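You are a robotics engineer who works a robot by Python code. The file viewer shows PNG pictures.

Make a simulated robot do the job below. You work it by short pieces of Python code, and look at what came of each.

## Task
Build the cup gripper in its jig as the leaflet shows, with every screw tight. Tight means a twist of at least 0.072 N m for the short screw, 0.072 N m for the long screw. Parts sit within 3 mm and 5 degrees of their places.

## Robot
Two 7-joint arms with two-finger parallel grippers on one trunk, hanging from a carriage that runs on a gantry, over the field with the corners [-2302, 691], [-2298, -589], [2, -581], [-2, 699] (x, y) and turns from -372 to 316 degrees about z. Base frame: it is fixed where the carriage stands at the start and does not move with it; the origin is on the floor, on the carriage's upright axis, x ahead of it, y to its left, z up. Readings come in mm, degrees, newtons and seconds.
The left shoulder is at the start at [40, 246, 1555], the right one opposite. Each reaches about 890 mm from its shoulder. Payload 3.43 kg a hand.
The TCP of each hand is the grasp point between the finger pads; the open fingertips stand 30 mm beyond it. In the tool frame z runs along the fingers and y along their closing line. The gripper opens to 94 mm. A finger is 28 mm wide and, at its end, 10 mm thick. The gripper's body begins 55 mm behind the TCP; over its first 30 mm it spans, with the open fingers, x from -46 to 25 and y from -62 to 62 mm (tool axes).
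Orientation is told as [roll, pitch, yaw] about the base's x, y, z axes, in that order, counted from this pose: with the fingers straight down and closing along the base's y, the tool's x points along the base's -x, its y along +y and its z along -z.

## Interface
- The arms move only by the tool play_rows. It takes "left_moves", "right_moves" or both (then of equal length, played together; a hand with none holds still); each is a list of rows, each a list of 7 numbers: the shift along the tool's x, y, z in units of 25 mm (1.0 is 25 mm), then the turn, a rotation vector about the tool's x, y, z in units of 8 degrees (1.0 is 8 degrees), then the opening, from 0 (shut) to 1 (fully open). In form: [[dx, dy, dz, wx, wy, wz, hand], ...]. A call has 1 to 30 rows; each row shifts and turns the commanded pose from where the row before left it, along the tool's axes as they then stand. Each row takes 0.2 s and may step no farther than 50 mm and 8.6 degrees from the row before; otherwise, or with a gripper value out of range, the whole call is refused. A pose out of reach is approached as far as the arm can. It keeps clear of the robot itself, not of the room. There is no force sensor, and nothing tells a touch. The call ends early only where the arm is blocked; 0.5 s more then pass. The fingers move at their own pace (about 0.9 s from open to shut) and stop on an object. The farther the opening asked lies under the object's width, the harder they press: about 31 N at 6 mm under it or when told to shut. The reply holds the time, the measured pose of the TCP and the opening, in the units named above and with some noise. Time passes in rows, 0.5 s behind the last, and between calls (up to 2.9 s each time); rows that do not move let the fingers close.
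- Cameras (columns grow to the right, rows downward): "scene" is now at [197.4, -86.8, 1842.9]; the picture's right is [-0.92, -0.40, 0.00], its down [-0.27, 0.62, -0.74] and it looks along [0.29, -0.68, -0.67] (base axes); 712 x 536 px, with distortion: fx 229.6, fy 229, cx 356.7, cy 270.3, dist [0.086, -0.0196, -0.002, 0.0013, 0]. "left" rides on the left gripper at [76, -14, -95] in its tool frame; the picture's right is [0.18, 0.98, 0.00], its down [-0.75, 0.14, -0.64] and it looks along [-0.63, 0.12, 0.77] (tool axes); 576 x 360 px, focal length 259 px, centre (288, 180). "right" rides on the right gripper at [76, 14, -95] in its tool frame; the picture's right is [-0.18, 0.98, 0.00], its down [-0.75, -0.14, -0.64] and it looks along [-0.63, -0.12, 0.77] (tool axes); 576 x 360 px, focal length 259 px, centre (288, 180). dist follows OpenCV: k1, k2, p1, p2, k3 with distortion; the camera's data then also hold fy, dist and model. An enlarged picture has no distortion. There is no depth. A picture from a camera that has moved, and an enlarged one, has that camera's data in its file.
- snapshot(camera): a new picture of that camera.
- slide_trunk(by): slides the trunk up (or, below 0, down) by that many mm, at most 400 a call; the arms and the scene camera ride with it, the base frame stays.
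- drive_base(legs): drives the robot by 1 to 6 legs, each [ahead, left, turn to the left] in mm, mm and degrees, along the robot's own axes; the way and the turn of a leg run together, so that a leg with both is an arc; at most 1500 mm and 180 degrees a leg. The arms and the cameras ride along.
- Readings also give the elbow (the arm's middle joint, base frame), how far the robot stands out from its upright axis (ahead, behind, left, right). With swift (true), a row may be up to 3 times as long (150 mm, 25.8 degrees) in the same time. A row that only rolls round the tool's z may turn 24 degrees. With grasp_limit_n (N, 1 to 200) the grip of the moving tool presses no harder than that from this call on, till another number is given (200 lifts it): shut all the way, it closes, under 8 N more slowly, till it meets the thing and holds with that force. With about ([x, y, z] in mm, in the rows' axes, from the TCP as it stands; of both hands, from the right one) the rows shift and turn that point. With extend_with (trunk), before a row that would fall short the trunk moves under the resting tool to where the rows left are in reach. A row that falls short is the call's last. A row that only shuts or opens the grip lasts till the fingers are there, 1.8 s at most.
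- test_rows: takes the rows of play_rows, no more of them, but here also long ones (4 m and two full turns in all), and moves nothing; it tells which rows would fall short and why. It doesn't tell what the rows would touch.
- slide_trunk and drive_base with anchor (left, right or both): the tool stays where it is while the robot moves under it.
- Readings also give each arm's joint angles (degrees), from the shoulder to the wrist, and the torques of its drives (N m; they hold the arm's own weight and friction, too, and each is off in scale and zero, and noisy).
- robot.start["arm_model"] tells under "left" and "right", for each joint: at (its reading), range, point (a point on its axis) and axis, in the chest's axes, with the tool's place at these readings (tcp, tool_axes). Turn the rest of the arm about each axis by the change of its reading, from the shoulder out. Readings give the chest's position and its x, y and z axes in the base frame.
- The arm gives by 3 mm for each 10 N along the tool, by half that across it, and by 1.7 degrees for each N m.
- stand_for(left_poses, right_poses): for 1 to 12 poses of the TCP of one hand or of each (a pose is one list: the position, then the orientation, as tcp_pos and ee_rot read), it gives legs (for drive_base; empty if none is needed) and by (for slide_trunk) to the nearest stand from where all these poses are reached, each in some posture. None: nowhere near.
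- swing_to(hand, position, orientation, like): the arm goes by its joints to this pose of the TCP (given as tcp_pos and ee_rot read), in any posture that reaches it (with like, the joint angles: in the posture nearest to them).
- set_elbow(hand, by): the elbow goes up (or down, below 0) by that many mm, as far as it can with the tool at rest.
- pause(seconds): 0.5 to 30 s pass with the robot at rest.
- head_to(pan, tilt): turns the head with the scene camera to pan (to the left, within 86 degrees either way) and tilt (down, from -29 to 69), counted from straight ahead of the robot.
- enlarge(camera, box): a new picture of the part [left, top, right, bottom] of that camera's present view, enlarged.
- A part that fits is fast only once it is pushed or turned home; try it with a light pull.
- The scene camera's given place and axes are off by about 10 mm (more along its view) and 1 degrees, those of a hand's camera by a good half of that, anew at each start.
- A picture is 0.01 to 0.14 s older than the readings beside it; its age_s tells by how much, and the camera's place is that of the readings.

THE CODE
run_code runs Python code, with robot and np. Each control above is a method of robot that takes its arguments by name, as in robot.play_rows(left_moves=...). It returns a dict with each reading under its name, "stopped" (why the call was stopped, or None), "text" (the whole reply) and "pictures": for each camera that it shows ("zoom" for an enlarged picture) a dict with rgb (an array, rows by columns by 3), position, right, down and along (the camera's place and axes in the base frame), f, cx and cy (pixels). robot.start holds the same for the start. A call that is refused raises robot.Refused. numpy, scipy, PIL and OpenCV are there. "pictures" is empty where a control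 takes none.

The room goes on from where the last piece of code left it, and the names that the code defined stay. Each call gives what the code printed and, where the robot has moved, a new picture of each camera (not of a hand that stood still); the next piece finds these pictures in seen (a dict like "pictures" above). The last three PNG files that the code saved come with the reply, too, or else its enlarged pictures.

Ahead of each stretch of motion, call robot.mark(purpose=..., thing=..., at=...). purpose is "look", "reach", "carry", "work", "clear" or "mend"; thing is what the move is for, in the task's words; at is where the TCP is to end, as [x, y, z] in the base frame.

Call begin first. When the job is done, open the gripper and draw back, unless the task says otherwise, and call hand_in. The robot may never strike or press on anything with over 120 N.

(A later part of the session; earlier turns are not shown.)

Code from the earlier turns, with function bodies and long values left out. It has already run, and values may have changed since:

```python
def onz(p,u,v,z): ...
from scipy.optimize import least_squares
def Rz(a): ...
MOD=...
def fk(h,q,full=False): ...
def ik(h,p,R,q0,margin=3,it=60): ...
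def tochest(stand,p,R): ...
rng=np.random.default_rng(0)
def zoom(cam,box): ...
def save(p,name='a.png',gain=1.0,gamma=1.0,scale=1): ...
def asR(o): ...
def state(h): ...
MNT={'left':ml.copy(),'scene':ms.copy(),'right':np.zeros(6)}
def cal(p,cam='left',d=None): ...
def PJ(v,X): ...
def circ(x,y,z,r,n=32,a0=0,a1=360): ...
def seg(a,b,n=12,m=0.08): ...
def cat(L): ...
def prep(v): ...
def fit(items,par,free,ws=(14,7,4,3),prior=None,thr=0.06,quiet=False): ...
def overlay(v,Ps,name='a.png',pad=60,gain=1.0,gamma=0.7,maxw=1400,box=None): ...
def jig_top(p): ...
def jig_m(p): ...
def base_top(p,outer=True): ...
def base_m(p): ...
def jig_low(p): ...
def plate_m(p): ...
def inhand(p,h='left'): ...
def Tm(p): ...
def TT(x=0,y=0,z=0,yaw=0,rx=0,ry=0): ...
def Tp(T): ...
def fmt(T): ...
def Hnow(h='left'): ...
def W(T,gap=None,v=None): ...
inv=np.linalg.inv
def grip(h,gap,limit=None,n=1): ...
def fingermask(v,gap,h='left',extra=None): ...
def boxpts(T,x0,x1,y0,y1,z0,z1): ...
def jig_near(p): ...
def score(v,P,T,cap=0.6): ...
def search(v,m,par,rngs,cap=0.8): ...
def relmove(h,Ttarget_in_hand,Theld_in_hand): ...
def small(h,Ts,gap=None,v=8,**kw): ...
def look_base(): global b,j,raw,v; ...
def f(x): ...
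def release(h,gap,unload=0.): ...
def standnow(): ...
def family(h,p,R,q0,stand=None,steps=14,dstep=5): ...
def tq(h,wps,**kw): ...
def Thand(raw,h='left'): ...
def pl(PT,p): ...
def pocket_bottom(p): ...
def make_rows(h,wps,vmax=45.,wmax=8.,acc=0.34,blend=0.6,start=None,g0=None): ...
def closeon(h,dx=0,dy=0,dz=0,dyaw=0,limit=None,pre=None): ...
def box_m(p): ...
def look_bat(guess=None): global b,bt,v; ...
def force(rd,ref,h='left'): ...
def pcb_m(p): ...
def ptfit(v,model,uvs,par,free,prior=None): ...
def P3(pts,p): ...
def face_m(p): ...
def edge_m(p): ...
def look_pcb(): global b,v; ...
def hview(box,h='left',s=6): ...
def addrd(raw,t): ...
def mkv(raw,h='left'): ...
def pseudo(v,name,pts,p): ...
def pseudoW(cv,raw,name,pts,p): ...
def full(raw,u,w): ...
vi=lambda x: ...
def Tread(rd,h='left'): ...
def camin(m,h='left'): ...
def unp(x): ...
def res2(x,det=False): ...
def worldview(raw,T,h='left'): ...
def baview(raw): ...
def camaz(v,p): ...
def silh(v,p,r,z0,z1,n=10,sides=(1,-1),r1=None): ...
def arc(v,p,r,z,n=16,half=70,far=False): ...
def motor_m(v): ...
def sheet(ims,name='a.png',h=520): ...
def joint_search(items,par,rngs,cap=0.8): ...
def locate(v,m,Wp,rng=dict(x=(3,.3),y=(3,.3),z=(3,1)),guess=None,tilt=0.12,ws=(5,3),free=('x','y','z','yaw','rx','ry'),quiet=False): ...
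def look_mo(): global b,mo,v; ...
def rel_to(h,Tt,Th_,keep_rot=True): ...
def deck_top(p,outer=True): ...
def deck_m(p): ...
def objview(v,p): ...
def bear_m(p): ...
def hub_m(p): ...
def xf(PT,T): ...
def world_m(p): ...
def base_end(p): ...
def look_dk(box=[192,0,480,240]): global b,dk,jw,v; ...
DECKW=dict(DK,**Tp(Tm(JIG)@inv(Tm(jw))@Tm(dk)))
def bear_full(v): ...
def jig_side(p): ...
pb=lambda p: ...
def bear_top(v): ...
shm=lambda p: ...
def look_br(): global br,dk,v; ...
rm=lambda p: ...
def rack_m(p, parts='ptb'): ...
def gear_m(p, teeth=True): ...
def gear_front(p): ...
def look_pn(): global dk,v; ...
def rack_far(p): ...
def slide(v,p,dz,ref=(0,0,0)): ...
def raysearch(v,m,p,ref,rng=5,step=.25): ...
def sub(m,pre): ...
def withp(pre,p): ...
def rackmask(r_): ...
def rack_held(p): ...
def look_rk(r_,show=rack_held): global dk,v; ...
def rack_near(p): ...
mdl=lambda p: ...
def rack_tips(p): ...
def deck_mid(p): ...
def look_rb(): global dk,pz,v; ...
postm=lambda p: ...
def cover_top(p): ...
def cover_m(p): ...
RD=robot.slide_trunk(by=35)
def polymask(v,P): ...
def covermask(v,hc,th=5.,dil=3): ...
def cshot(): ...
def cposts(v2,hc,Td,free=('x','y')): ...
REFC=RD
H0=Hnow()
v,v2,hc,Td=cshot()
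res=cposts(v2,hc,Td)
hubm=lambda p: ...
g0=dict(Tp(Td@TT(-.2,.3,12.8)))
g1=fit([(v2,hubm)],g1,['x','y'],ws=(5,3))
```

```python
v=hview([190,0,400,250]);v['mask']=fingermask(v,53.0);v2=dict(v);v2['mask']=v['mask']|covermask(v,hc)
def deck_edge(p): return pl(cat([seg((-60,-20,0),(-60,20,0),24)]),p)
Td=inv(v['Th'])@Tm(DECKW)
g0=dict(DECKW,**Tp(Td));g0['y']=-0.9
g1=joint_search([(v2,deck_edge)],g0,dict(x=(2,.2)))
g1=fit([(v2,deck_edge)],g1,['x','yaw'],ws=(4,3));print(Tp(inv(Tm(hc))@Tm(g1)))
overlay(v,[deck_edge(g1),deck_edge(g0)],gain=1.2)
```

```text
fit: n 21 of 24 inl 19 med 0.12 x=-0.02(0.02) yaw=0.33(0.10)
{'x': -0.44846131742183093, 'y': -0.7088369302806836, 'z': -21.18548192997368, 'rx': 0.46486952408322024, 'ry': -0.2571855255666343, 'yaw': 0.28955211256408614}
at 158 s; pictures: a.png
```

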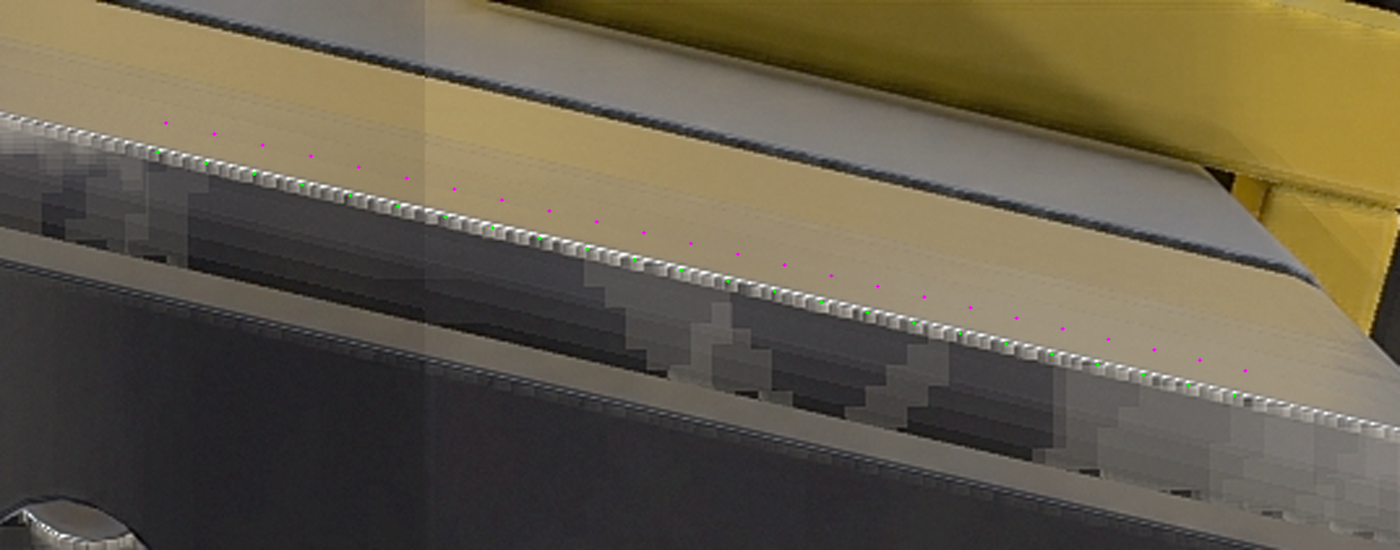

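```python
H0=Hnow();small('left',[H0@TT(-0.45,-0.6,-1.2),H0@TT(-0.45,-0.6,-7.5)],v=3.5);state('left');print('F',force(RD,REFC))
v,v2,hc,Td=cshot()
def cmeas(v,v2,hc,Td):
    g0=dict(DECKW,**Tp(Td));g1=joint_search([(v2,deck_edge)],g0,dict(x=(2,.2)));g1=fit([(v2,deck_edge)],g1,['x','yaw'],ws=(4,3),quiet=True);print('edge',{k:round(x,2) for k,x in Tp(inv(Tm(hc))@Tm(g1)).items() if k in ('x','yaw')})
    g0=dict(Tp(Td@TT(-.2,.3,12.8)));g2=joint_search([(v2,hubm)],g0,dict(x=(2,.2),y=(2,.2)));g2=fit([(v2,hubm)],g2,['x','y'],ws=(5,3));print('hub',{k:round(x,2) for k,x in Tp(inv(Tm(hc))@Tm(g2)).items() if k in 'xyz'})
    return g1,g2
g1,g2=cmeas(v,v2,hc,Td)
overlay(v,[deck_edge(g1),hubm(g2),cover_m(hc)],gain=1.5)
```

```text
t 159.1 left tcp [482.3, -778.6, 968.3] [-0.1, 0.2, -0.2] gap 53.0 q [-16.4, -6.8, 41.8, 119.4, 26.4, -104.1, 22.0] chestz 1440.6 stopped None
   cam-tcp [ 483.18 -778.01  969.07] [-0.33  0.04 -0.2 ] | cmd [ 483.34 -778.47  968.1 ] [ 0.  0. -0.]
F [-0.6   1.36  0.85]
fit: n 180 of 224 inl 154 med 0.48 x=0.49(0.03) y=-0.09(0.02) z=-25.73(0.08) yaw=0.04(0.03) rx=-0.24(0.12) ry=0.10(0.06)
deck by readings, in cover {'x': 0.08, 'y': -0.96, 'z': -12.18, 'rx': 0.56, 'ry': -0.14, 'yaw': 0.17}
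edge {'x': 0.45, 'yaw': 0.3}
fit: n 29 of 60 inl 27 med 0.16 x=0.30(0.03) y=-0.29(0.03)
hub {'x': -0.19, 'y': -0.2, 'z': 0.62}
at 159 s; pictures: scene, left, a.png
```

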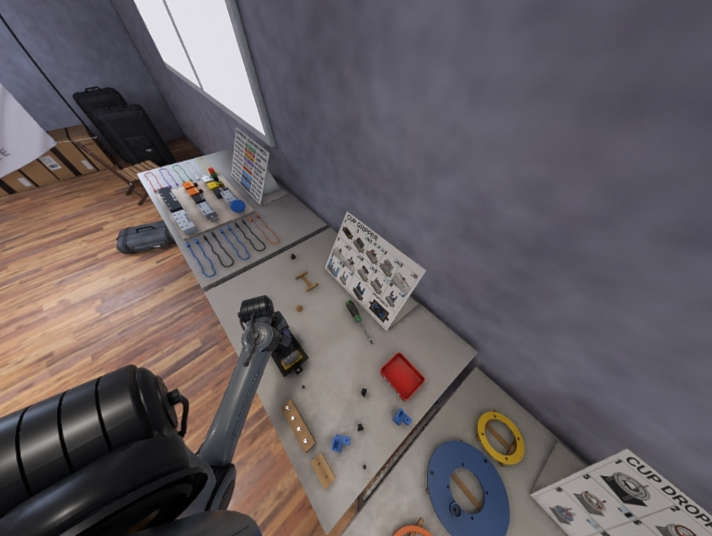

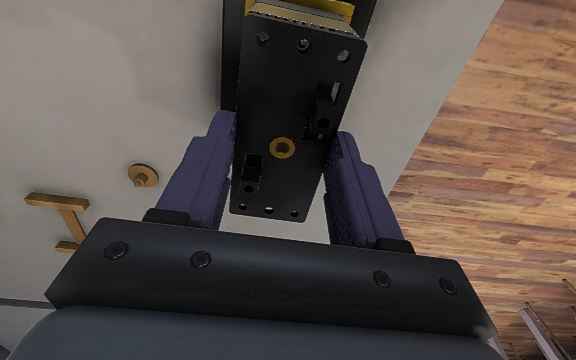

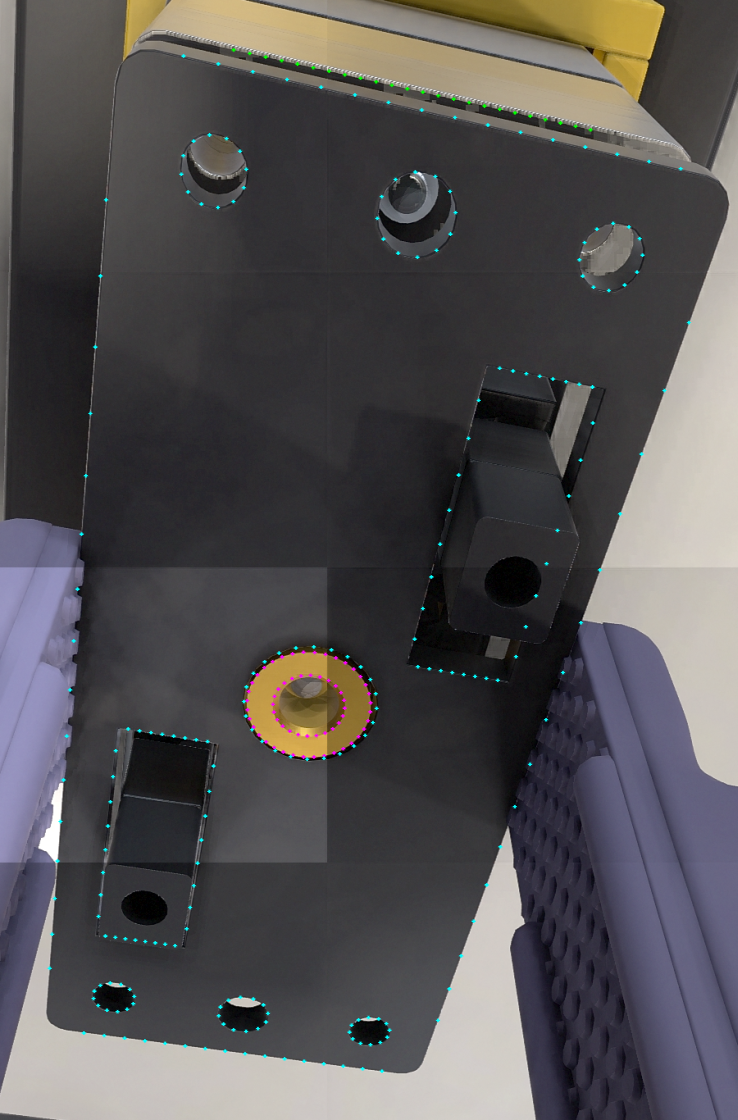

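```python
REFC=RD
small('left',Hnow()@TT(0.15,-0.25,-8.3),v=3.5);state('left');print('F',force(RD,REFC))
v,v2,hc,Td=cshot()
g1,g2=cmeas(v,v2,hc,Td)
overlay(v,[deck_edge(g1),hubm(g2),cover_m(hc)],gain=1.5)
```

```text
t 160.2 left tcp [482.7, -778.2, 961.0] [-0.1, 0.1, -0.2] gap 53.0 q [-16.2, -7.3, 41.9, 118.3, 26.5, -102.7, 21.6] chestz 1440.6 stopped None
   cam-tcp [ 484.27 -778.46  961.18] [-0.21 -0.02 -0.16] | cmd [ 483.49 -778.72  959.8 ] [ 0.  0. -0.]
F [ 1.15 -0.22  1.42]
fit: n 171 of 224 inl 153 med 0.43 x=0.50(0.03) y=-0.10(0.02) z=-25.75(0.08) yaw=0.03(0.03) rx=-0.16(0.11) ry=0.08(0.06)
deck by readings, in cover {'x': -1.08, 'y': -0.64, 'z': -4.27, 'rx': 0.38, 'ry': -0.06, 'yaw': 0.14}
edge {'x': -2.21, 'yaw': 0.29}
fit: n 14 of 60 inl 13 med 0.06 x=0.11(0.03) y=-0.11(0.05)
hub {'x': -0.4, 'y': -0.03, 'z': 8.54}
at 160 s; pictures: scene, left, a.png
```

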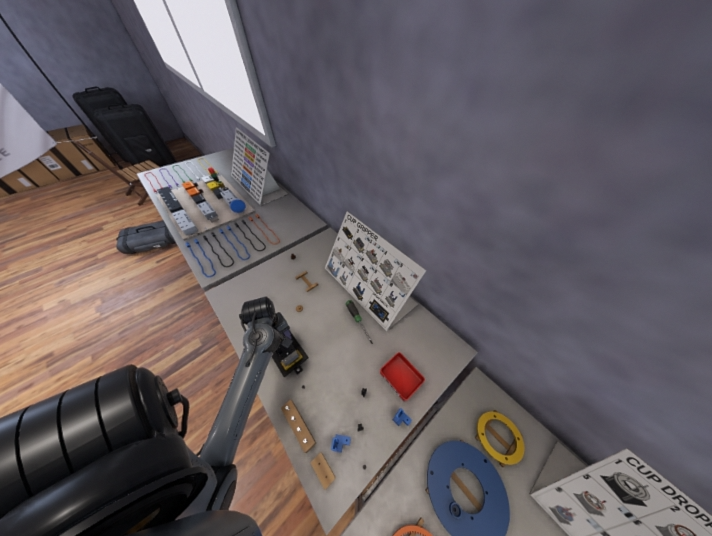

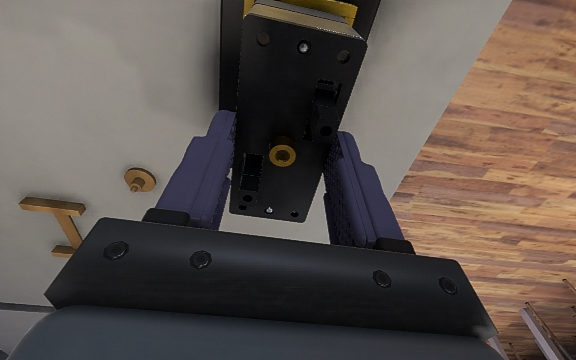

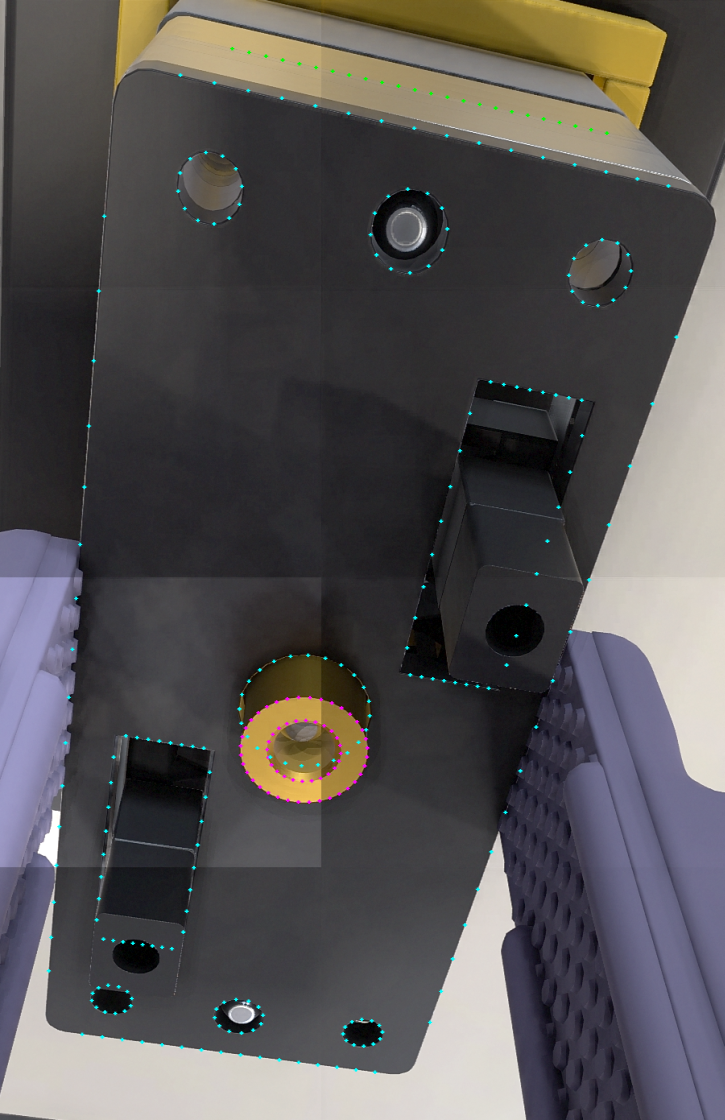

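```python
small('left',Hnow()@TT(0,0,-1.6),v=3.5);state('left');print('F',force(RD,REFC))
v,v2,hc,Td=cshot()
overlay(v,[cover_m(hc)],gain=1.5)
```

```text
t 160.5 left tcp [482.7, -778.2, 960.9] [-0.2, 0.0, -0.1] gap 53.0 q [-16.2, -7.3, 41.8, 118.3, 26.5, -102.7, 21.7] chestz 1440.6 stopped None
   cam-tcp [ 484.34 -778.45  961.15] [-0.2  -0.07 -0.09] | cmd [ 483.49 -778.72  958.2 ] [ 0.  0. -0.]
F [-0.18  0.1   3.52]
fit: n 179 of 224 inl 159 med 0.45 x=0.50(0.03) y=-0.09(0.02) z=-25.74(0.07) yaw=0.02(0.02) rx=-0.20(0.12) ry=0.08(0.06)
deck by readings, in cover {'x': -1.17, 'y': -0.66, 'z': -4.25, 'rx': 0.4, 'ry': -0.01, 'yaw': 0.09}
at 161 s; pictures: scene, a.png
```

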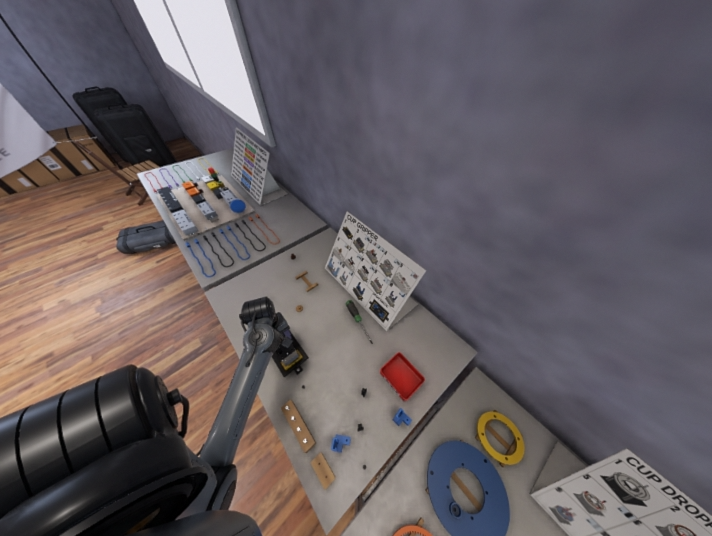

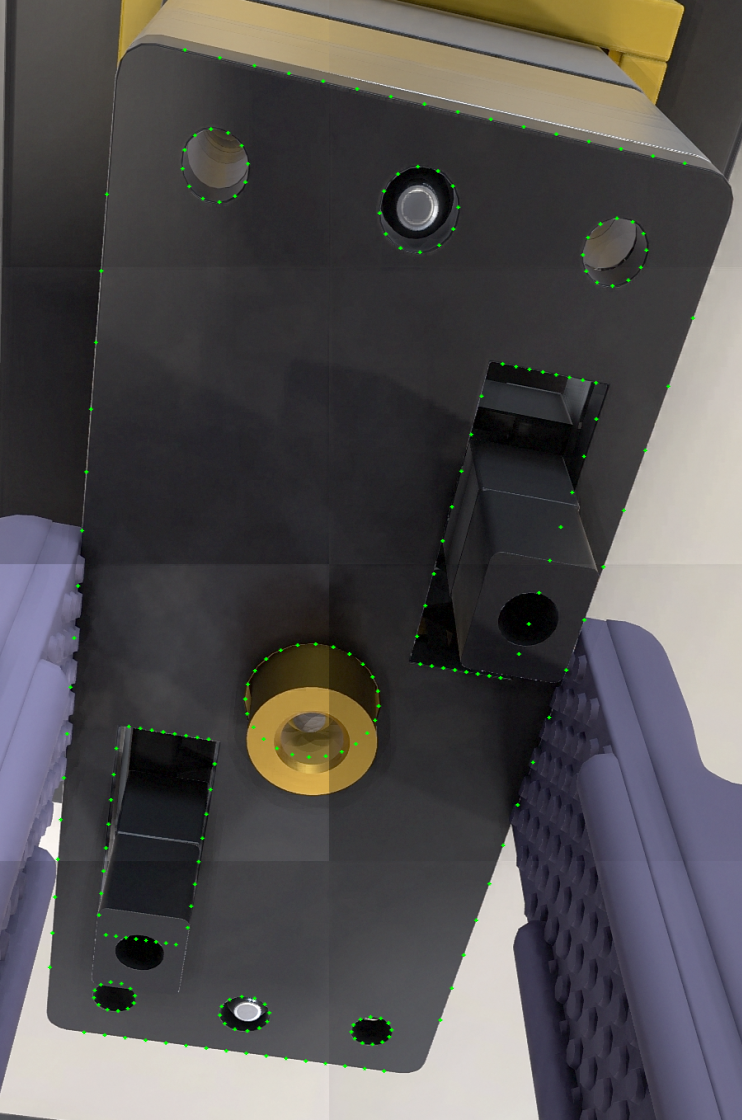

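```python
print(MNT)
s=robot.snapshot(camera='scene');print(s.keys())
```

```text
{'left': array([ 1.9 ,  0.46, -2.83,  0.14,  0.32, -0.44]), 'scene': array([-7.07, -5.08,  2.3 ,  0.82, -0.15,  0.06]), 'right': array([0., 0., 0., 0., 0., 0.])}
dict_keys(['stopped', 'text', 'taken', 'pictures'])
at 161 s; pictures: none, as the robot has not moved
```

```python
print(s['text'],s['taken'])
z1=zoom('scene',[320,285,400,345]);cS1=cal(z1,'scene')
z2=zoom('right',[200,40,296,100])
z3=zoom('scene',[265,375,385,495])
print(z1['rgb'].shape,z1['f'])
save(z1,'a.png',scale=2);save(z2,'b.png',scale=2);save(z3,'c.png',scale=2)
for h in MOD: print(h,MOD[h]['rng'].T)
```

```text
taken 
(539, 712, 3) 2047.7
left [[ -66.  -23. -147.    2.  -84. -115. -172.]
 [ 170.  147.  147.  144.   84.  115.  172.]]
right [[ -66.  -23. -147.    2.  -84. -115. -172.]
 [ 170.  147.  147.  144.   84.  115.  172.]]
at 161 s; pictures: a.png, b.png, c.png
```

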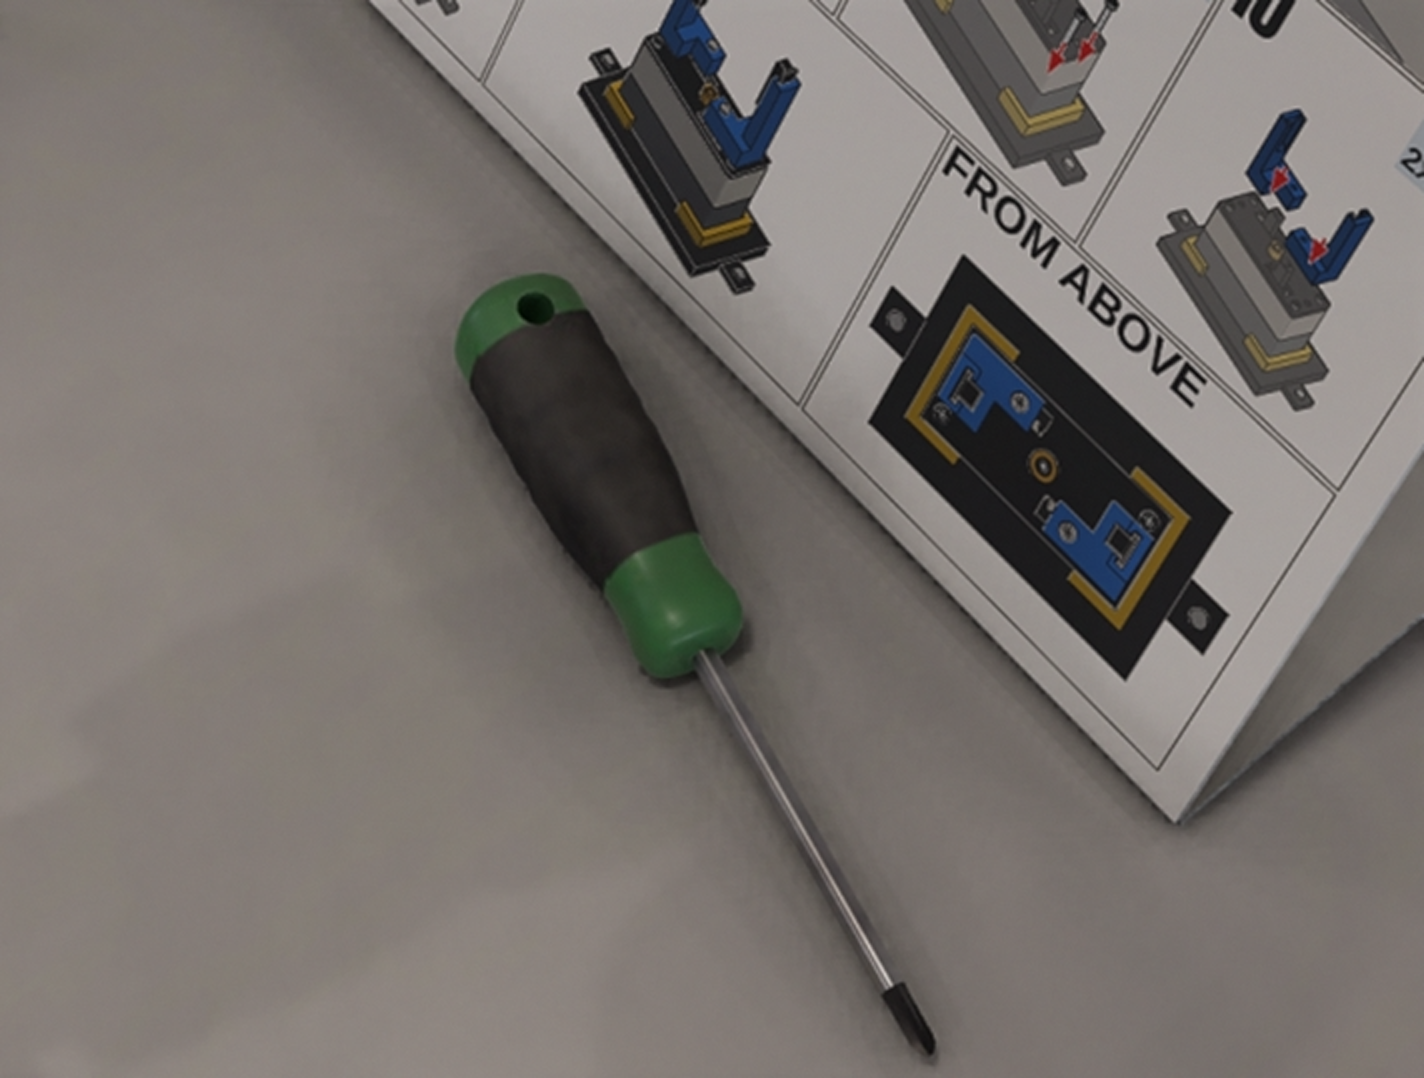

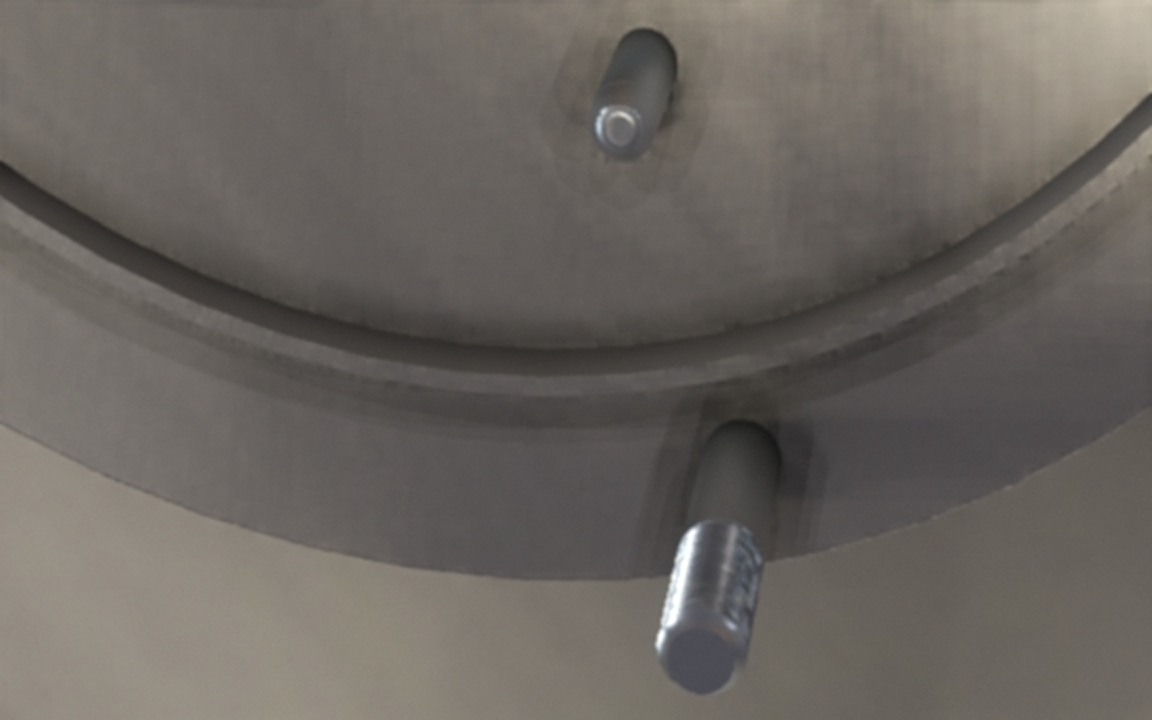

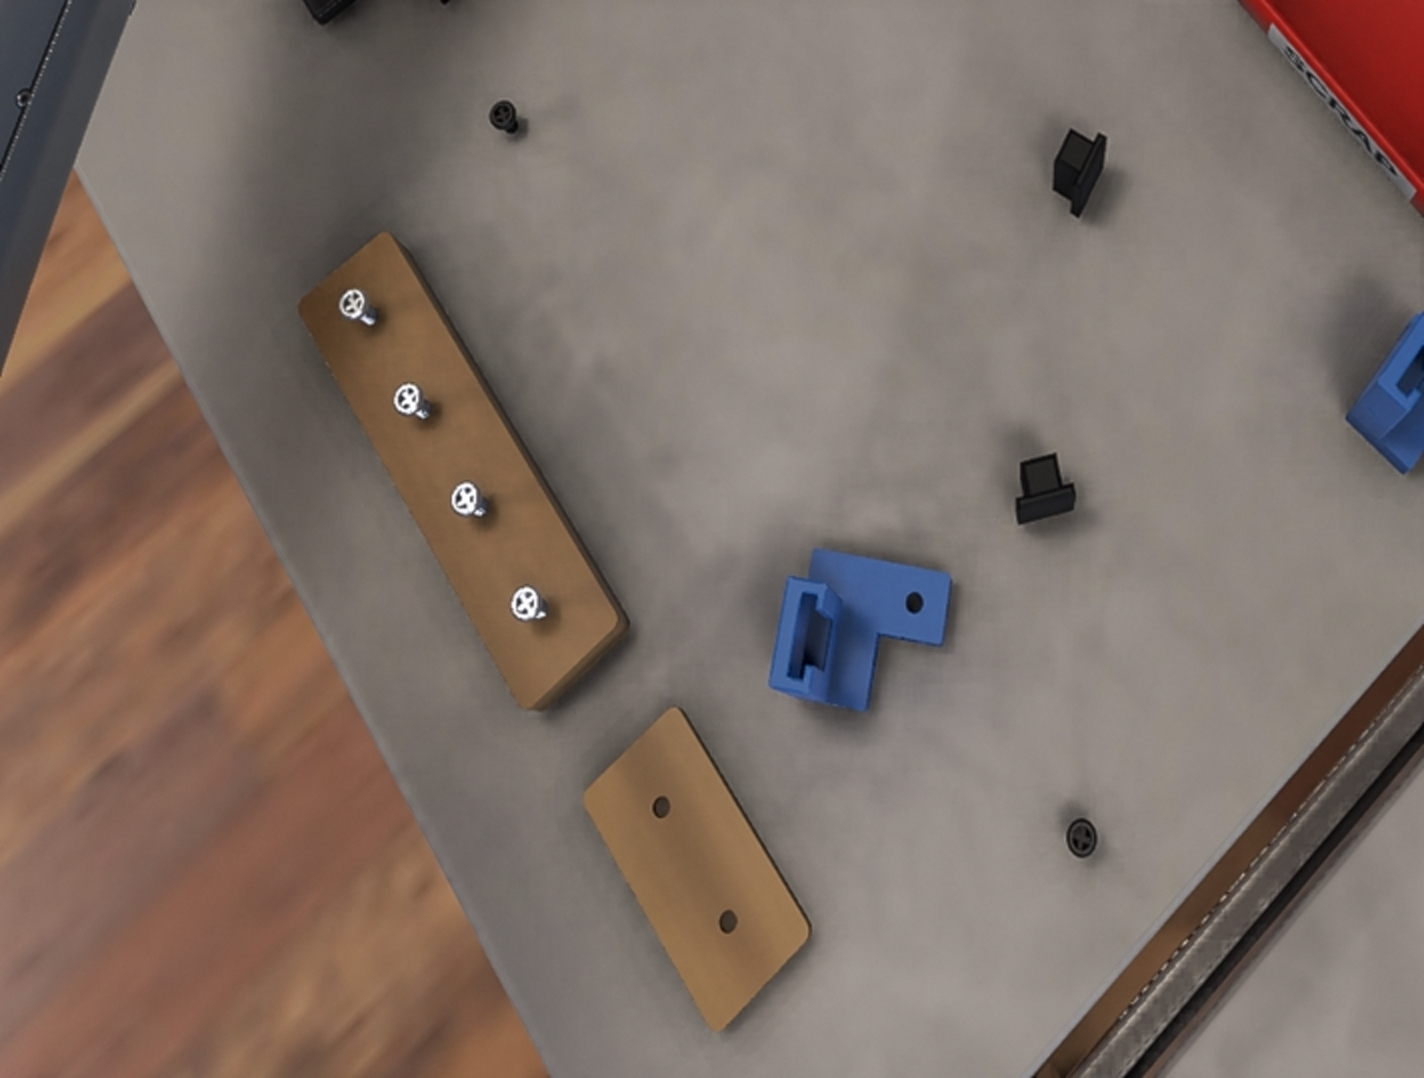

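```python
P=lambda u,v,z:onz(cS1,u/2,v/2,z).round(1)
print('butt',P(508,290,864),'hole',P(535,308,875),'cap end L,R',P(470,378,864),P(590,315,864),'neck L,R',P(604,592,864),P(698,535,864),'collar',P(640,660,864),P(742,610,864))
print('shaft start',P(705,655,863),'black',P(893,988,862),'tip',P(932,1052,862))
print('leaflet corner',P(1178,822,850),'edge',P(370,0,850),'back foot',P(1424,620,850))
z4=zoom('scene',[315,195,435,335]);cS2=cal(z4,'scene');save(z4,'a.png',scale=2)
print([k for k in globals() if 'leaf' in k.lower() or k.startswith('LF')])
```

```text
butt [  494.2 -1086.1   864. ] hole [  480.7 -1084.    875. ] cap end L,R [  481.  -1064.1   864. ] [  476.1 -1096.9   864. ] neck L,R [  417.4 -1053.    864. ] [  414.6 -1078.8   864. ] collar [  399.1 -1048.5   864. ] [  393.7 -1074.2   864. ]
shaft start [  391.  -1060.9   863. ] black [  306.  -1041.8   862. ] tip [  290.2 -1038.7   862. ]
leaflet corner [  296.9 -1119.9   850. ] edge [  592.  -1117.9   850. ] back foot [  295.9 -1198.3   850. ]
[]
at 161 s; pictures: a.png
```

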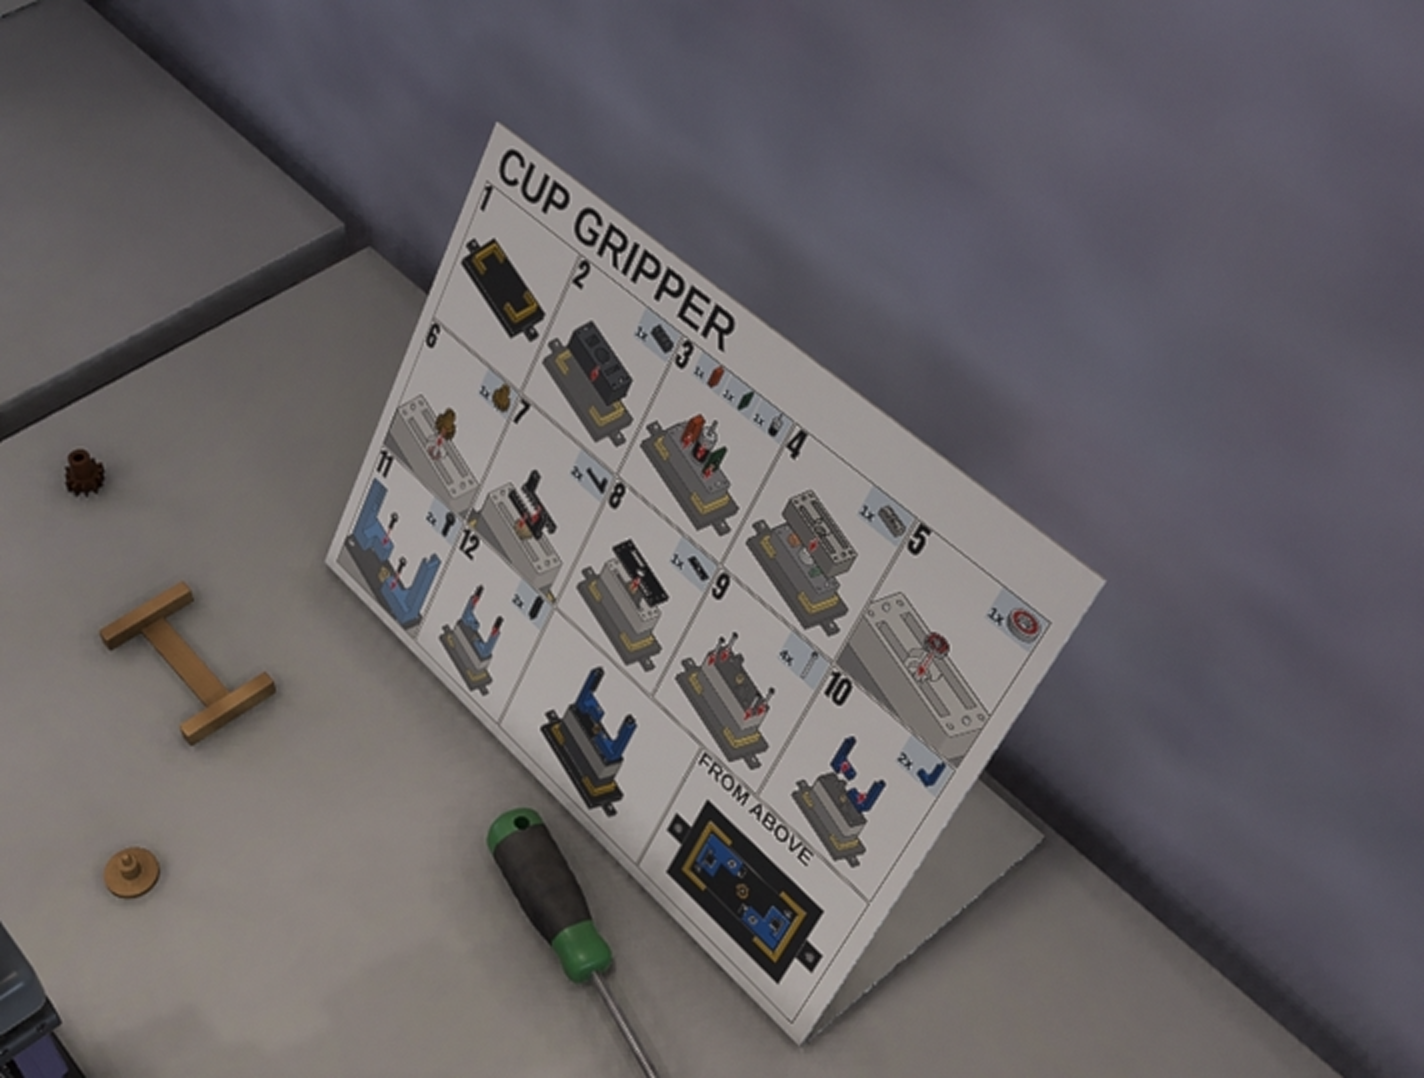

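```python
A=onz(cS2,802/2,1044/2,850);B=onz(cS2,327/2,562/2,850);print(A,B,np.linalg.norm(A-B))
e=(B-A)/np.linalg.norm(B-A);n=np.array([e[1],-e[0],0])
def f(x):
    up=n*x[0]+[0,0,x[1]]
    return (PJ(cS2,np.array([A+up,B+up]))-np.array([[1105,580],[497,123]])/2).ravel()
s=least_squares(f,[100,250]);print(s.x,s.fun,np.degrees(np.arctan2(s.x[0],s.x[1])))
LEAF=(A,B,n*s.x[0]+[0,0,s.x[1]])
print(onz(cS2,1044/2,836/2,850))
for h in MOD:
    print(h);print(MOD[h]['pt'].round(0));print(MOD[h]['ax'].round(2));print(MOD[h]['tcp'],MOD[h]['at'])
print(RD['text'])
```

```text
[  297.12 -1121.19   850.  ] [  719.27 -1118.06   850.  ] 422.16214308717883
[149.27 261.53] [-0.16 -0.24  0.06  0.17] 29.71523722733006
[  298.66 -1311.46   850.  ]
left
[[  40.  173.    0.]
 [  40.  246.    0.]
 [  82.  227.  -90.]
 [ 200.  160. -288.]
 [ 393.  -34. -211.]
 [ 459.  -61. -180.]
 [ 459.  -61. -234.]]
[[ 0.   -1.    0.  ]
 [ 0.91  0.    0.42]
 [-0.41  0.19  0.89]
 [-0.67 -0.73 -0.16]
 [-0.37  0.15  0.91]
 [-0.37 -0.93  0.  ]
 [-0.    0.    1.  ]]
[ 459.3  -60.9 -369.5] [  25.01  -11.09  -42.31   86.34   22.7  -113.8    21.78]
right
[[  40. -173.    0.]
 [  40. -246.    0.]
 [  40. -348.    0.]
 [  70. -585.   -9.]
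 [ 309. -453.  -89.]
 [ 302. -441. -166.]
 [ 302. -441. -221.]]
[[ 0.   -1.    0.  ]
 [-0.91  0.    0.42]
 [ 0.   -1.    0.  ]
 [ 0.31  0.    0.95]
 [ 0.53 -0.83 -0.17]
 [ 0.84  0.54  0.  ]
 [ 0.   -0.   -1.  ]]
[ 302.  -441.3 -355.6] [-24.96  90.19   6.62 123.97 -74.53  -9.99 122.7 ]
time_s: 160.5
left_tcp_pos: [482.7, -778.2, 960.9]
left_ee_rot: [-0.2, 0.0, -0.1]
left_finger_gap: 53.0
left_joint angles: [-16.2, -7.3, 41.8, 118.3, 26.5, -102.7, 21.7]
left_joint torques: [3.03, 5.12, 1.04, 8.38, -0.45, 0.23, 0.23]
left_elbow: [220.3, -539.1, 1111.7]
right_tcp_pos: [-441.1, -875.1, 1117.0]
right_ee_rot: [0.0, 0.0, -89.7]
right_finger_gap: 94.2
right_joint angles: [-33.0, 86.5, 23.5, 126.0, -83.9, -8.0, 123.9]
right_joint torques: [7.8, 13.19, 7.25, 1.58, -0.1, -0.09, -0.07]
right_elbow: [-585.7, -631.7, 1417.3]
left joints allow a turn about the tool's z of: [20.0, -170.0]
trunk travel left (down, up): [-594.0, 187.0]
robot x, y, heading: [-1.9, -570.6, -89.7]
stands out: [365.0, 106.0, 533.0, 657.0]
chest position: [-1.6, -571.1, 1440.6]
chest axes: [[0.0038, -1.0, 0.0], [1.0, 0.0038, 0.0], [0.0, 0.0, 1.0]]
head pan, tilt: [49.9, 51.9]
at 161 s; pictures: none, as the robot has not moved
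```

```python
def fam(h,p,R,q0,stand,steps=20,dstep=5):
    st=stand;pc,Rc=tochest(st,p,asR(R));out=[]
    q,e=ik(h,pc,Rc,q0,margin=0.5,it=150)
    if e>0.5:
        for k in range(12):
            q,e=ik(h,pc,Rc,rng.uniform(MOD[h]['rng'][:,0],MOD[h]['rng'][:,1])*0.6,margin=.5,it=100)
            if e<.5:break
        else: return []
    for sg in (-1,1):
        qq=q.copy();prev=None;L=[]
        for k in range(steps):
            pp,RR,pts,axs=fk(h,qq,True);J=np.vstack([np.cross(axs,pp-pts).T,200*axs.T]);n=np.linalg.svd(J)[2][-1]
            if prev is None: n*=sg*np.sign(n[4])
            elif n@prev<0: n=-n
            prev=n;q2,e=ik(h,pc,Rc,qq+n*dstep*2,margin=0.5)
            if e>0.5 or np.abs(q2-qq).max()<1:break
            qq=q2;L.append(qq.copy())
        out+=L[::-1]+[q] if sg<0 else L
    return out
def elb(h,q,st): return Rz(st[2])@fk(h,q,True)[2][3]+[st[0],st[1],st[3]]
qr0=[20,40,30,70,-40,-60,0]
for hd in (-35,-25,-15):
  for cz in (1440,1520):
    st=(-2,-571,hd,cz)
    for p in [(536,-761,1110),(432,-797,1110)]:
        F=fam('right',np.array(p),0,qr0,st)
        print(hd,cz,p,len(F))
        for q in F[::max(1,len(F)//3)]: print('     ',q.round(0),elb('right',q,st).round(0))
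```

```text
-35 1440 (536, -761, 1110) 0
-35 1440 (432, -797, 1110) 12
      [ 86.  -3. -96.  69. -83.  -2. 128.] [ 193. -947. 1412.]
      [ 100.   -7. -118.   76.  -64.   17.  139.] [ 198. -931. 1484.]
      [ 113.  -14. -137.   81.  -40.   29.  154.] [ 200. -887. 1544.]
-35 1520 (536, -761, 1110) 0
-35 1520 (432, -797, 1110) 19
      [  25.  -22.  -14.   71.  -51. -108.   37.] [  97. -774. 1251.]
      [  23.  -16.  -29.   77.   -9. -105.    6.] [  76. -792. 1235.]
      [  28.  -13.  -44.   74.   38. -107.  -28.] [  88. -814. 1244.]
      [  38.  -15.  -57.   60.   82. -114.  -61.] [ 128. -825. 1279.]
-25 1440 (536, -761, 1110) 16
      [  40.  -22.  -13.   63.  -26. -109.   24.] [ 189. -782. 1221.]
      [  40.  -19.  -26.   65.   11. -109.   -4.] [ 186. -794. 1216.]
      [  46.  -19.  -38.   57.   49. -110.  -33.] [ 203. -799. 1237.]
      [  53.  -22.  -43.   42.   78. -113.  -59.] [ 227. -785. 1276.]
-25 1440 (432, -797, 1110) 11
      [ 86.  11. -95.  83. -84.  -3. 137.] [ 221. -985. 1412.]
      [  98.    9. -113.   87.  -69.    9.  143.] [ 227. -973. 1474.]
      [ 109.    3. -129.   90.  -52.   19.  152.] [ 231. -942. 1530.]
      [ 118.   -6. -144.   93.  -33.   25.  163.] [ 232. -895. 1574.]
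-25 1520 (536, -761, 1110) 33
      [  79.  -19. -110.   25.  -74.   10.  113.] [ 263. -813. 1451.]
      [ 64. -16. -41.  20. -76. -59.  82.] [ 249. -832. 1403.]
      [ 39. -19. -18.  54. -26. -97.  26.] [ 181. -797. 1291.]
-25 1520 (432, -797, 1110) 17
      [  20.  -22.   -0.   81.  -60. -114.   41.] [ 110. -752. 1237.]
      [  18.  -14.  -16.   87.  -24. -109.   17.] [  85. -784. 1218.]
      [  20.   -7.  -31.   87.   15. -109.   -8.] [  82. -821. 1216.]
      [  28.   -2.  -46.   82.   54. -113.  -34.] [ 107. -855. 1233.]
-15 1440 (536, -761, 1110) 7
      [  34.  -16.   -8.   77.  -23. -114.   21.] [ 197. -776. 1187.]
      [  33.  -14.  -14.   78.   -8. -114.   12.] [ 194. -789. 1183.]
      [  34.  -11.  -20.   78.    7. -114.    1.] [ 196. -803. 1183.]
      [  36.   -8.  -26.   77.   22. -114.   -9.] [ 201. -815. 1187.]
-15 1440 (432, -797, 1110) 11
      [ 86.  25. -95.  95. -84.  -5. 145.] [  251. -1013.  1412.]
      [  95.   23. -109.   97.  -73.    3.  148.] [  256. -1006.  1460.]
      [ 108.   18. -127.  100.  -57.   12.  155.] [ 262. -979. 1523.]
      [ 118.    9. -143.  102.  -38.   18.  164.] [ 264. -931. 1575.]
-15 1520 (536, -761, 1110) 24
      [  43.  -15.    5.   48.  -83. -104.   75.] [ 234. -800. 1302.]
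      [  31.  -13.  -10.   69.  -27. -103.   26.] [ 184. -792. 1255.]
      [  33.  -10.  -28.   67.   35. -103.  -21.] [ 190. -803. 1258.]
-15 1520 (432, -797, 1110) 14
      [  14.  -17.    2.   94.  -45. -114.   29.] [ 102. -753. 1212.]
      [  12.   -9.   -9.   97.  -20. -112.   14.] [  87. -787. 1201.]
      [  14.   -1.  -22.   97.   12. -111.   -4.] [  87. -830. 1199.]
      [  20.    6.  -36.   94.   43. -114.  -23.] [ 106. -871. 1211.]
at 161 s; pictures: none, as the robot has not moved
```

```python
def sols(h,p,R,st,n=14,seeds=()):
    pc,Rc=tochest(st,np.array(p,float),asR(R));out=[];rg=MOD[h]['rng']
    for k in range(n+len(seeds)):
        s=seeds[k] if k<len(seeds) else rng.uniform(rg[:,0],rg[:,1])*0.8
        q,e=ik(h,pc,Rc,s,margin=2,it=80)
        if e<0.5: out.append(q)
    return out
def marg(h,q): rg=MOD[h]['rng'];return np.minimum(q-rg[:,0],rg[:,1]-q)[:6].min()
def bestq(h,p,R,st,seeds,n=4):
    best=None
    for q in sols(h,p,R,st,n,seeds):
        for qq in fam(h,np.array(p,float),R,q,st,steps=8,dstep=5):
            if best is None or marg(h,qq)>marg(h,best): best=qq
    return best
import time;t0=time.time()
so=[[95,10,-110,80,-60,10,140]];sd=[[25,-5,-20,80,0,-100,10]]
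for hd in (-20,-10,0,10):
  for cz in (1400,1480,1600):
    st=(-2,-571,hd,cz);L=[]
    for p in [(536,-761,1110),(432,-797,1110)]:
        q=bestq('right',p,0,st,so+sd,0);L.append(None if q is None else (q[:6].round(0).tolist(),round(marg('right',q))))
    print(hd,cz,L)
print(time.time()-t0)
```

```text
-20 1400 [([105.0, -5.0, -126.0, 64.0, -61.0, 30.0], 18), ([110.0, 13.0, -122.0, 96.0, -61.0, 16.0], 23)]
-20 1480 [([92.0, -6.0, -119.0, 54.0, -66.0, 18.0], 17), ([98.0, 12.0, -121.0, 91.0, -61.0, 7.0], 23)]
-20 1600 [([47.0, -10.0, -26.0, 34.0, -54.0, -75.0], 13), ([82.0, 9.0, -122.0, 76.0, -56.0, -0.0], 25)]
-10 1400 [([107.0, 11.0, -125.0, 79.0, -62.0, 23.0], 22), ([111.0, 27.0, -123.0, 107.0, -63.0, 12.0], 21)]
-10 1480 [([96.0, 10.0, -123.0, 72.0, -61.0, 15.0], 23), ([99.0, 26.0, -122.0, 101.0, -61.0, 3.0], 23)]
-10 1600 [([80.0, 5.0, -123.0, 55.0, -57.0, 10.0], 24), ([82.0, 23.0, -121.0, 87.0, -56.0, -5.0], 26)]
0 1400 [([110.0, 26.0, -126.0, 91.0, -63.0, 17.0], 21), ([113.0, 41.0, -125.0, 116.0, -65.0, 7.0], 19)]
0 1480 [([98.0, 26.0, -123.0, 85.0, -61.0, 9.0], 23), ([100.0, 41.0, -123.0, 110.0, -62.0, -2.0], 22)]
0 1600 [([82.0, 22.0, -121.0, 70.0, -55.0, 3.0], 26), ([78.0, 39.0, -115.0, 96.0, -58.0, -12.0], 26)]
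10 1400 [([112.0, 42.0, -127.0, 101.0, -65.0, 12.0], 19), ([116.0, 57.0, -128.0, 124.0, -70.0, 3.0], 14)]
10 1480 [([100.0, 42.0, -124.0, 96.0, -62.0, 4.0], 22), ([102.0, 56.0, -126.0, 119.0, -64.0, -6.0], 20)]
10 1600 [([78.0, 39.0, -114.0, 81.0, -58.0, -5.0], 26), ([77.0, 52.0, -116.0, 104.0, -56.0, -16.0], 28)]
2.5361151695251465
at 161 s; pictures: none, as the robot has not moved
```

```python
mir=lambda q:[q[0],q[1],-q[2],q[3],-q[4],q[5],-q[6]]
print(RD['left_joint angles'],RD['right_joint angles'])
def rep(h,st,items,seeds):
    for nm,p,yaw in items:
        out=[]
        for s in seeds:
            q=bestq(h,p,yaw,st,[s],0);out.append(None if q is None else (q.round(0).astype(int).tolist(),round(marg(h,q))))
        print('  ',h,nm,out)
Litems=[('blk1',(297,-705,935),0),('blk4',(195,-705,935),0),('jigfar',(536,-797,975),0),('jignear',(432,-761,1010),0),('drv far',(536,-797,1110),0),('drv near',(432,-761,1110),0),('drv short',(508,-795,1140),0)]
Ritems=[('sd',(405,-1063,882),-13),('f1',(131,-790,930),0),('f2',(50,-962,930),0),('s1',(332,-765,890),0),('s2',(55,-793,890),0),('p1',(195,-915,890),0),('p2',(125,-845,890),0),('jigfar',(536,-779,1060),0),('jigfar lo',(508,-795,990),0)]
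ql=RD['left_joint angles']
for st in [standnow(),(-2,-571,-25,1440),(-2,-571,-25,1380)]:
    print(st);rep('left',st,Litems,[ql,so[0],mir(so[0])])
    if st[2]>-80: rep('right',st,Ritems,[so[0],sd[0],RD['right_joint angles']])
```

```text
[-16.2, -7.3, 41.8, 118.3, 26.5, -102.7, 21.7] [-33.0, 86.5, 23.5, 126.0, -83.9, -8.0, 123.9]
(-1.6, -571.1, np.float64(-89.78227708581922), 1440.6)
   left blk1 [([-44, -8, 1, 132, 66, -84, 18], 12), None, None]
   left blk4 [([-34, 29, -44, 131, 70, -84, 71], 13), ([-43, 7, 1, 131, -70, -84, 165], 13), None]
   left jigfar [([-4, -6, 56, 112, 2, -105, 32], 10), None, ([83, 10, 124, 108, 60, -16, -116], 23)]
   left jignear [([-20, -15, 42, 132, 10, -108, 35], 7), None, ([81, -7, 121, 130, 70, -28, -121], 14)]
   left drv far [None, None, ([103, 8, 111, 123, 63, -1, -129], 21)]
   left drv near [None, None, None]
   left drv short [None, None, ([106, 3, 108, 130, 65, 1, -131], 14)]
(-2, -571, -25, 1440)
   left blk1 [([-2, 2, -40, 102, 2, -99, 64], 16), None, None]
   left blk4 [([-5, 6, -55, 107, -2, -99, 82], 16), None, None]
   left jigfar [([43, -10, -16, 43, -53, -85, 96], 13), ([77, -9, -117, 34, -65, 12, 164], 14), None]
   left jignear [([17, -9, -28, 88, 2, -106, 52], 9), None, None]
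   left drv far [([37, -14, -16, 72, -3, -111, 50], 4), ([92, 0, -110, 55, -75, 13, 172], 9), None]
   left drv near [None, None, None]
   left drv short [None, None, None]
   right sd [([69, 18, -116, 41, -54, 9, 108], 30), ([34, 10, -6, 45, -46, -73, 32], 33), None]
   right f1 [([69, 29, -125, 123, -59, -39, 153], 21), ([-31, 1, -8, 123, -53, -94, 35], 21), None]
   right f2 [([29, 75, -80, 124, -52, -38, 100], 20), ([-32, 3, 2, 124, 59, -94, -84], 20), None]
   right s1 [([71, 9, -119, 84, -57, -16, 140], 27), ([2, -1, -32, 89, 4, -91, 3], 22), None]
   right s2 [([28, 48, -91, 122, -61, -59, 123], 22), ([-30, 29, -23, 122, -56, -77, 66], 22), None]
   right p1 [([62, 45, -111, 105, -54, -29, 119], 30), ([-18, 2, -5, 109, 7, -90, -26], 25), None]
   right p2 [([57, 44, -114, 116, -54, -41, 129], 28), ([-27, 10, -27, 116, 56, -86, -53], 28), None]
   right jigfar [([85, -14, -112, 37, -73, 14, 119], 9), ([38, -18, -25, 60, 12, -102, -7], 5), None]
   right jigfar lo [([78, -8, -112, 43, -67, 7, 120], 15), ([41, -13, -15, 47, -61, -90, 56], 10), None]
(-2, -571, -25, 1380)
   left blk1 [([-2, 0, -38, 110, -4, -108, 67], 7), None, None]
   left blk4 [([-3, 6, -57, 115, 4, -109, 79], 6), None, None]
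   left jigfar [([35, -13, -23, 63, 18, -101, 33], 10), ([86, -4, -118, 48, -66, 15, 172], 18), None]
   left jignear [None, None, None]
   left drv far [None, None, None]
   left drv near [None, None, None]
   left drv short [None, None, None]
   right sd [([79, 25, -120, 57, -55, 9, 116], 27), ([32, 6, 6, 56, -57, -88, 37], 27), None]
   right f1 [([76, 29, -121, 132, -68, -35, 165], 12), ([-34, -11, -4, 133, -52, -104, 23], 11), None]
   right f2 [([35, 80, -78, 134, -63, -35, 109], 10), ([-34, 21, -7, 134, 64, -105, -71], 10), None]
   right s1 [([81, 9, -121, 94, -58, -11, 149], 26), ([1, -2, -30, 99, -4, -101, 9], 14), None]
   right s2 [([56, 40, -116, 133, -70, -52, 154], 11), ([-43, -1, 1, 133, -68, -90, 42], 11), None]
   right p1 [([73, 47, -116, 115, -59, -26, 128], 25), ([-18, 1, -4, 118, 1, -100, -22], 15), None]
   right p2 [([62, 46, -112, 126, -65, -39, 140], 18), ([-20, 27, -40, 127, 59, -98, -37], 17), None]
   right jigfar [([96, -11, -120, 50, -69, 24, 129], 12), ([41, -18, -26, 66, 13, -110, -6], 5), None]
   right jigfar lo [([90, -6, -120, 57, -64, 16, 131], 17), ([35, -14, -33, 66, 35, -105, -25], 9), None]
at 161 s; pictures: none, as the robot has not moved
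```

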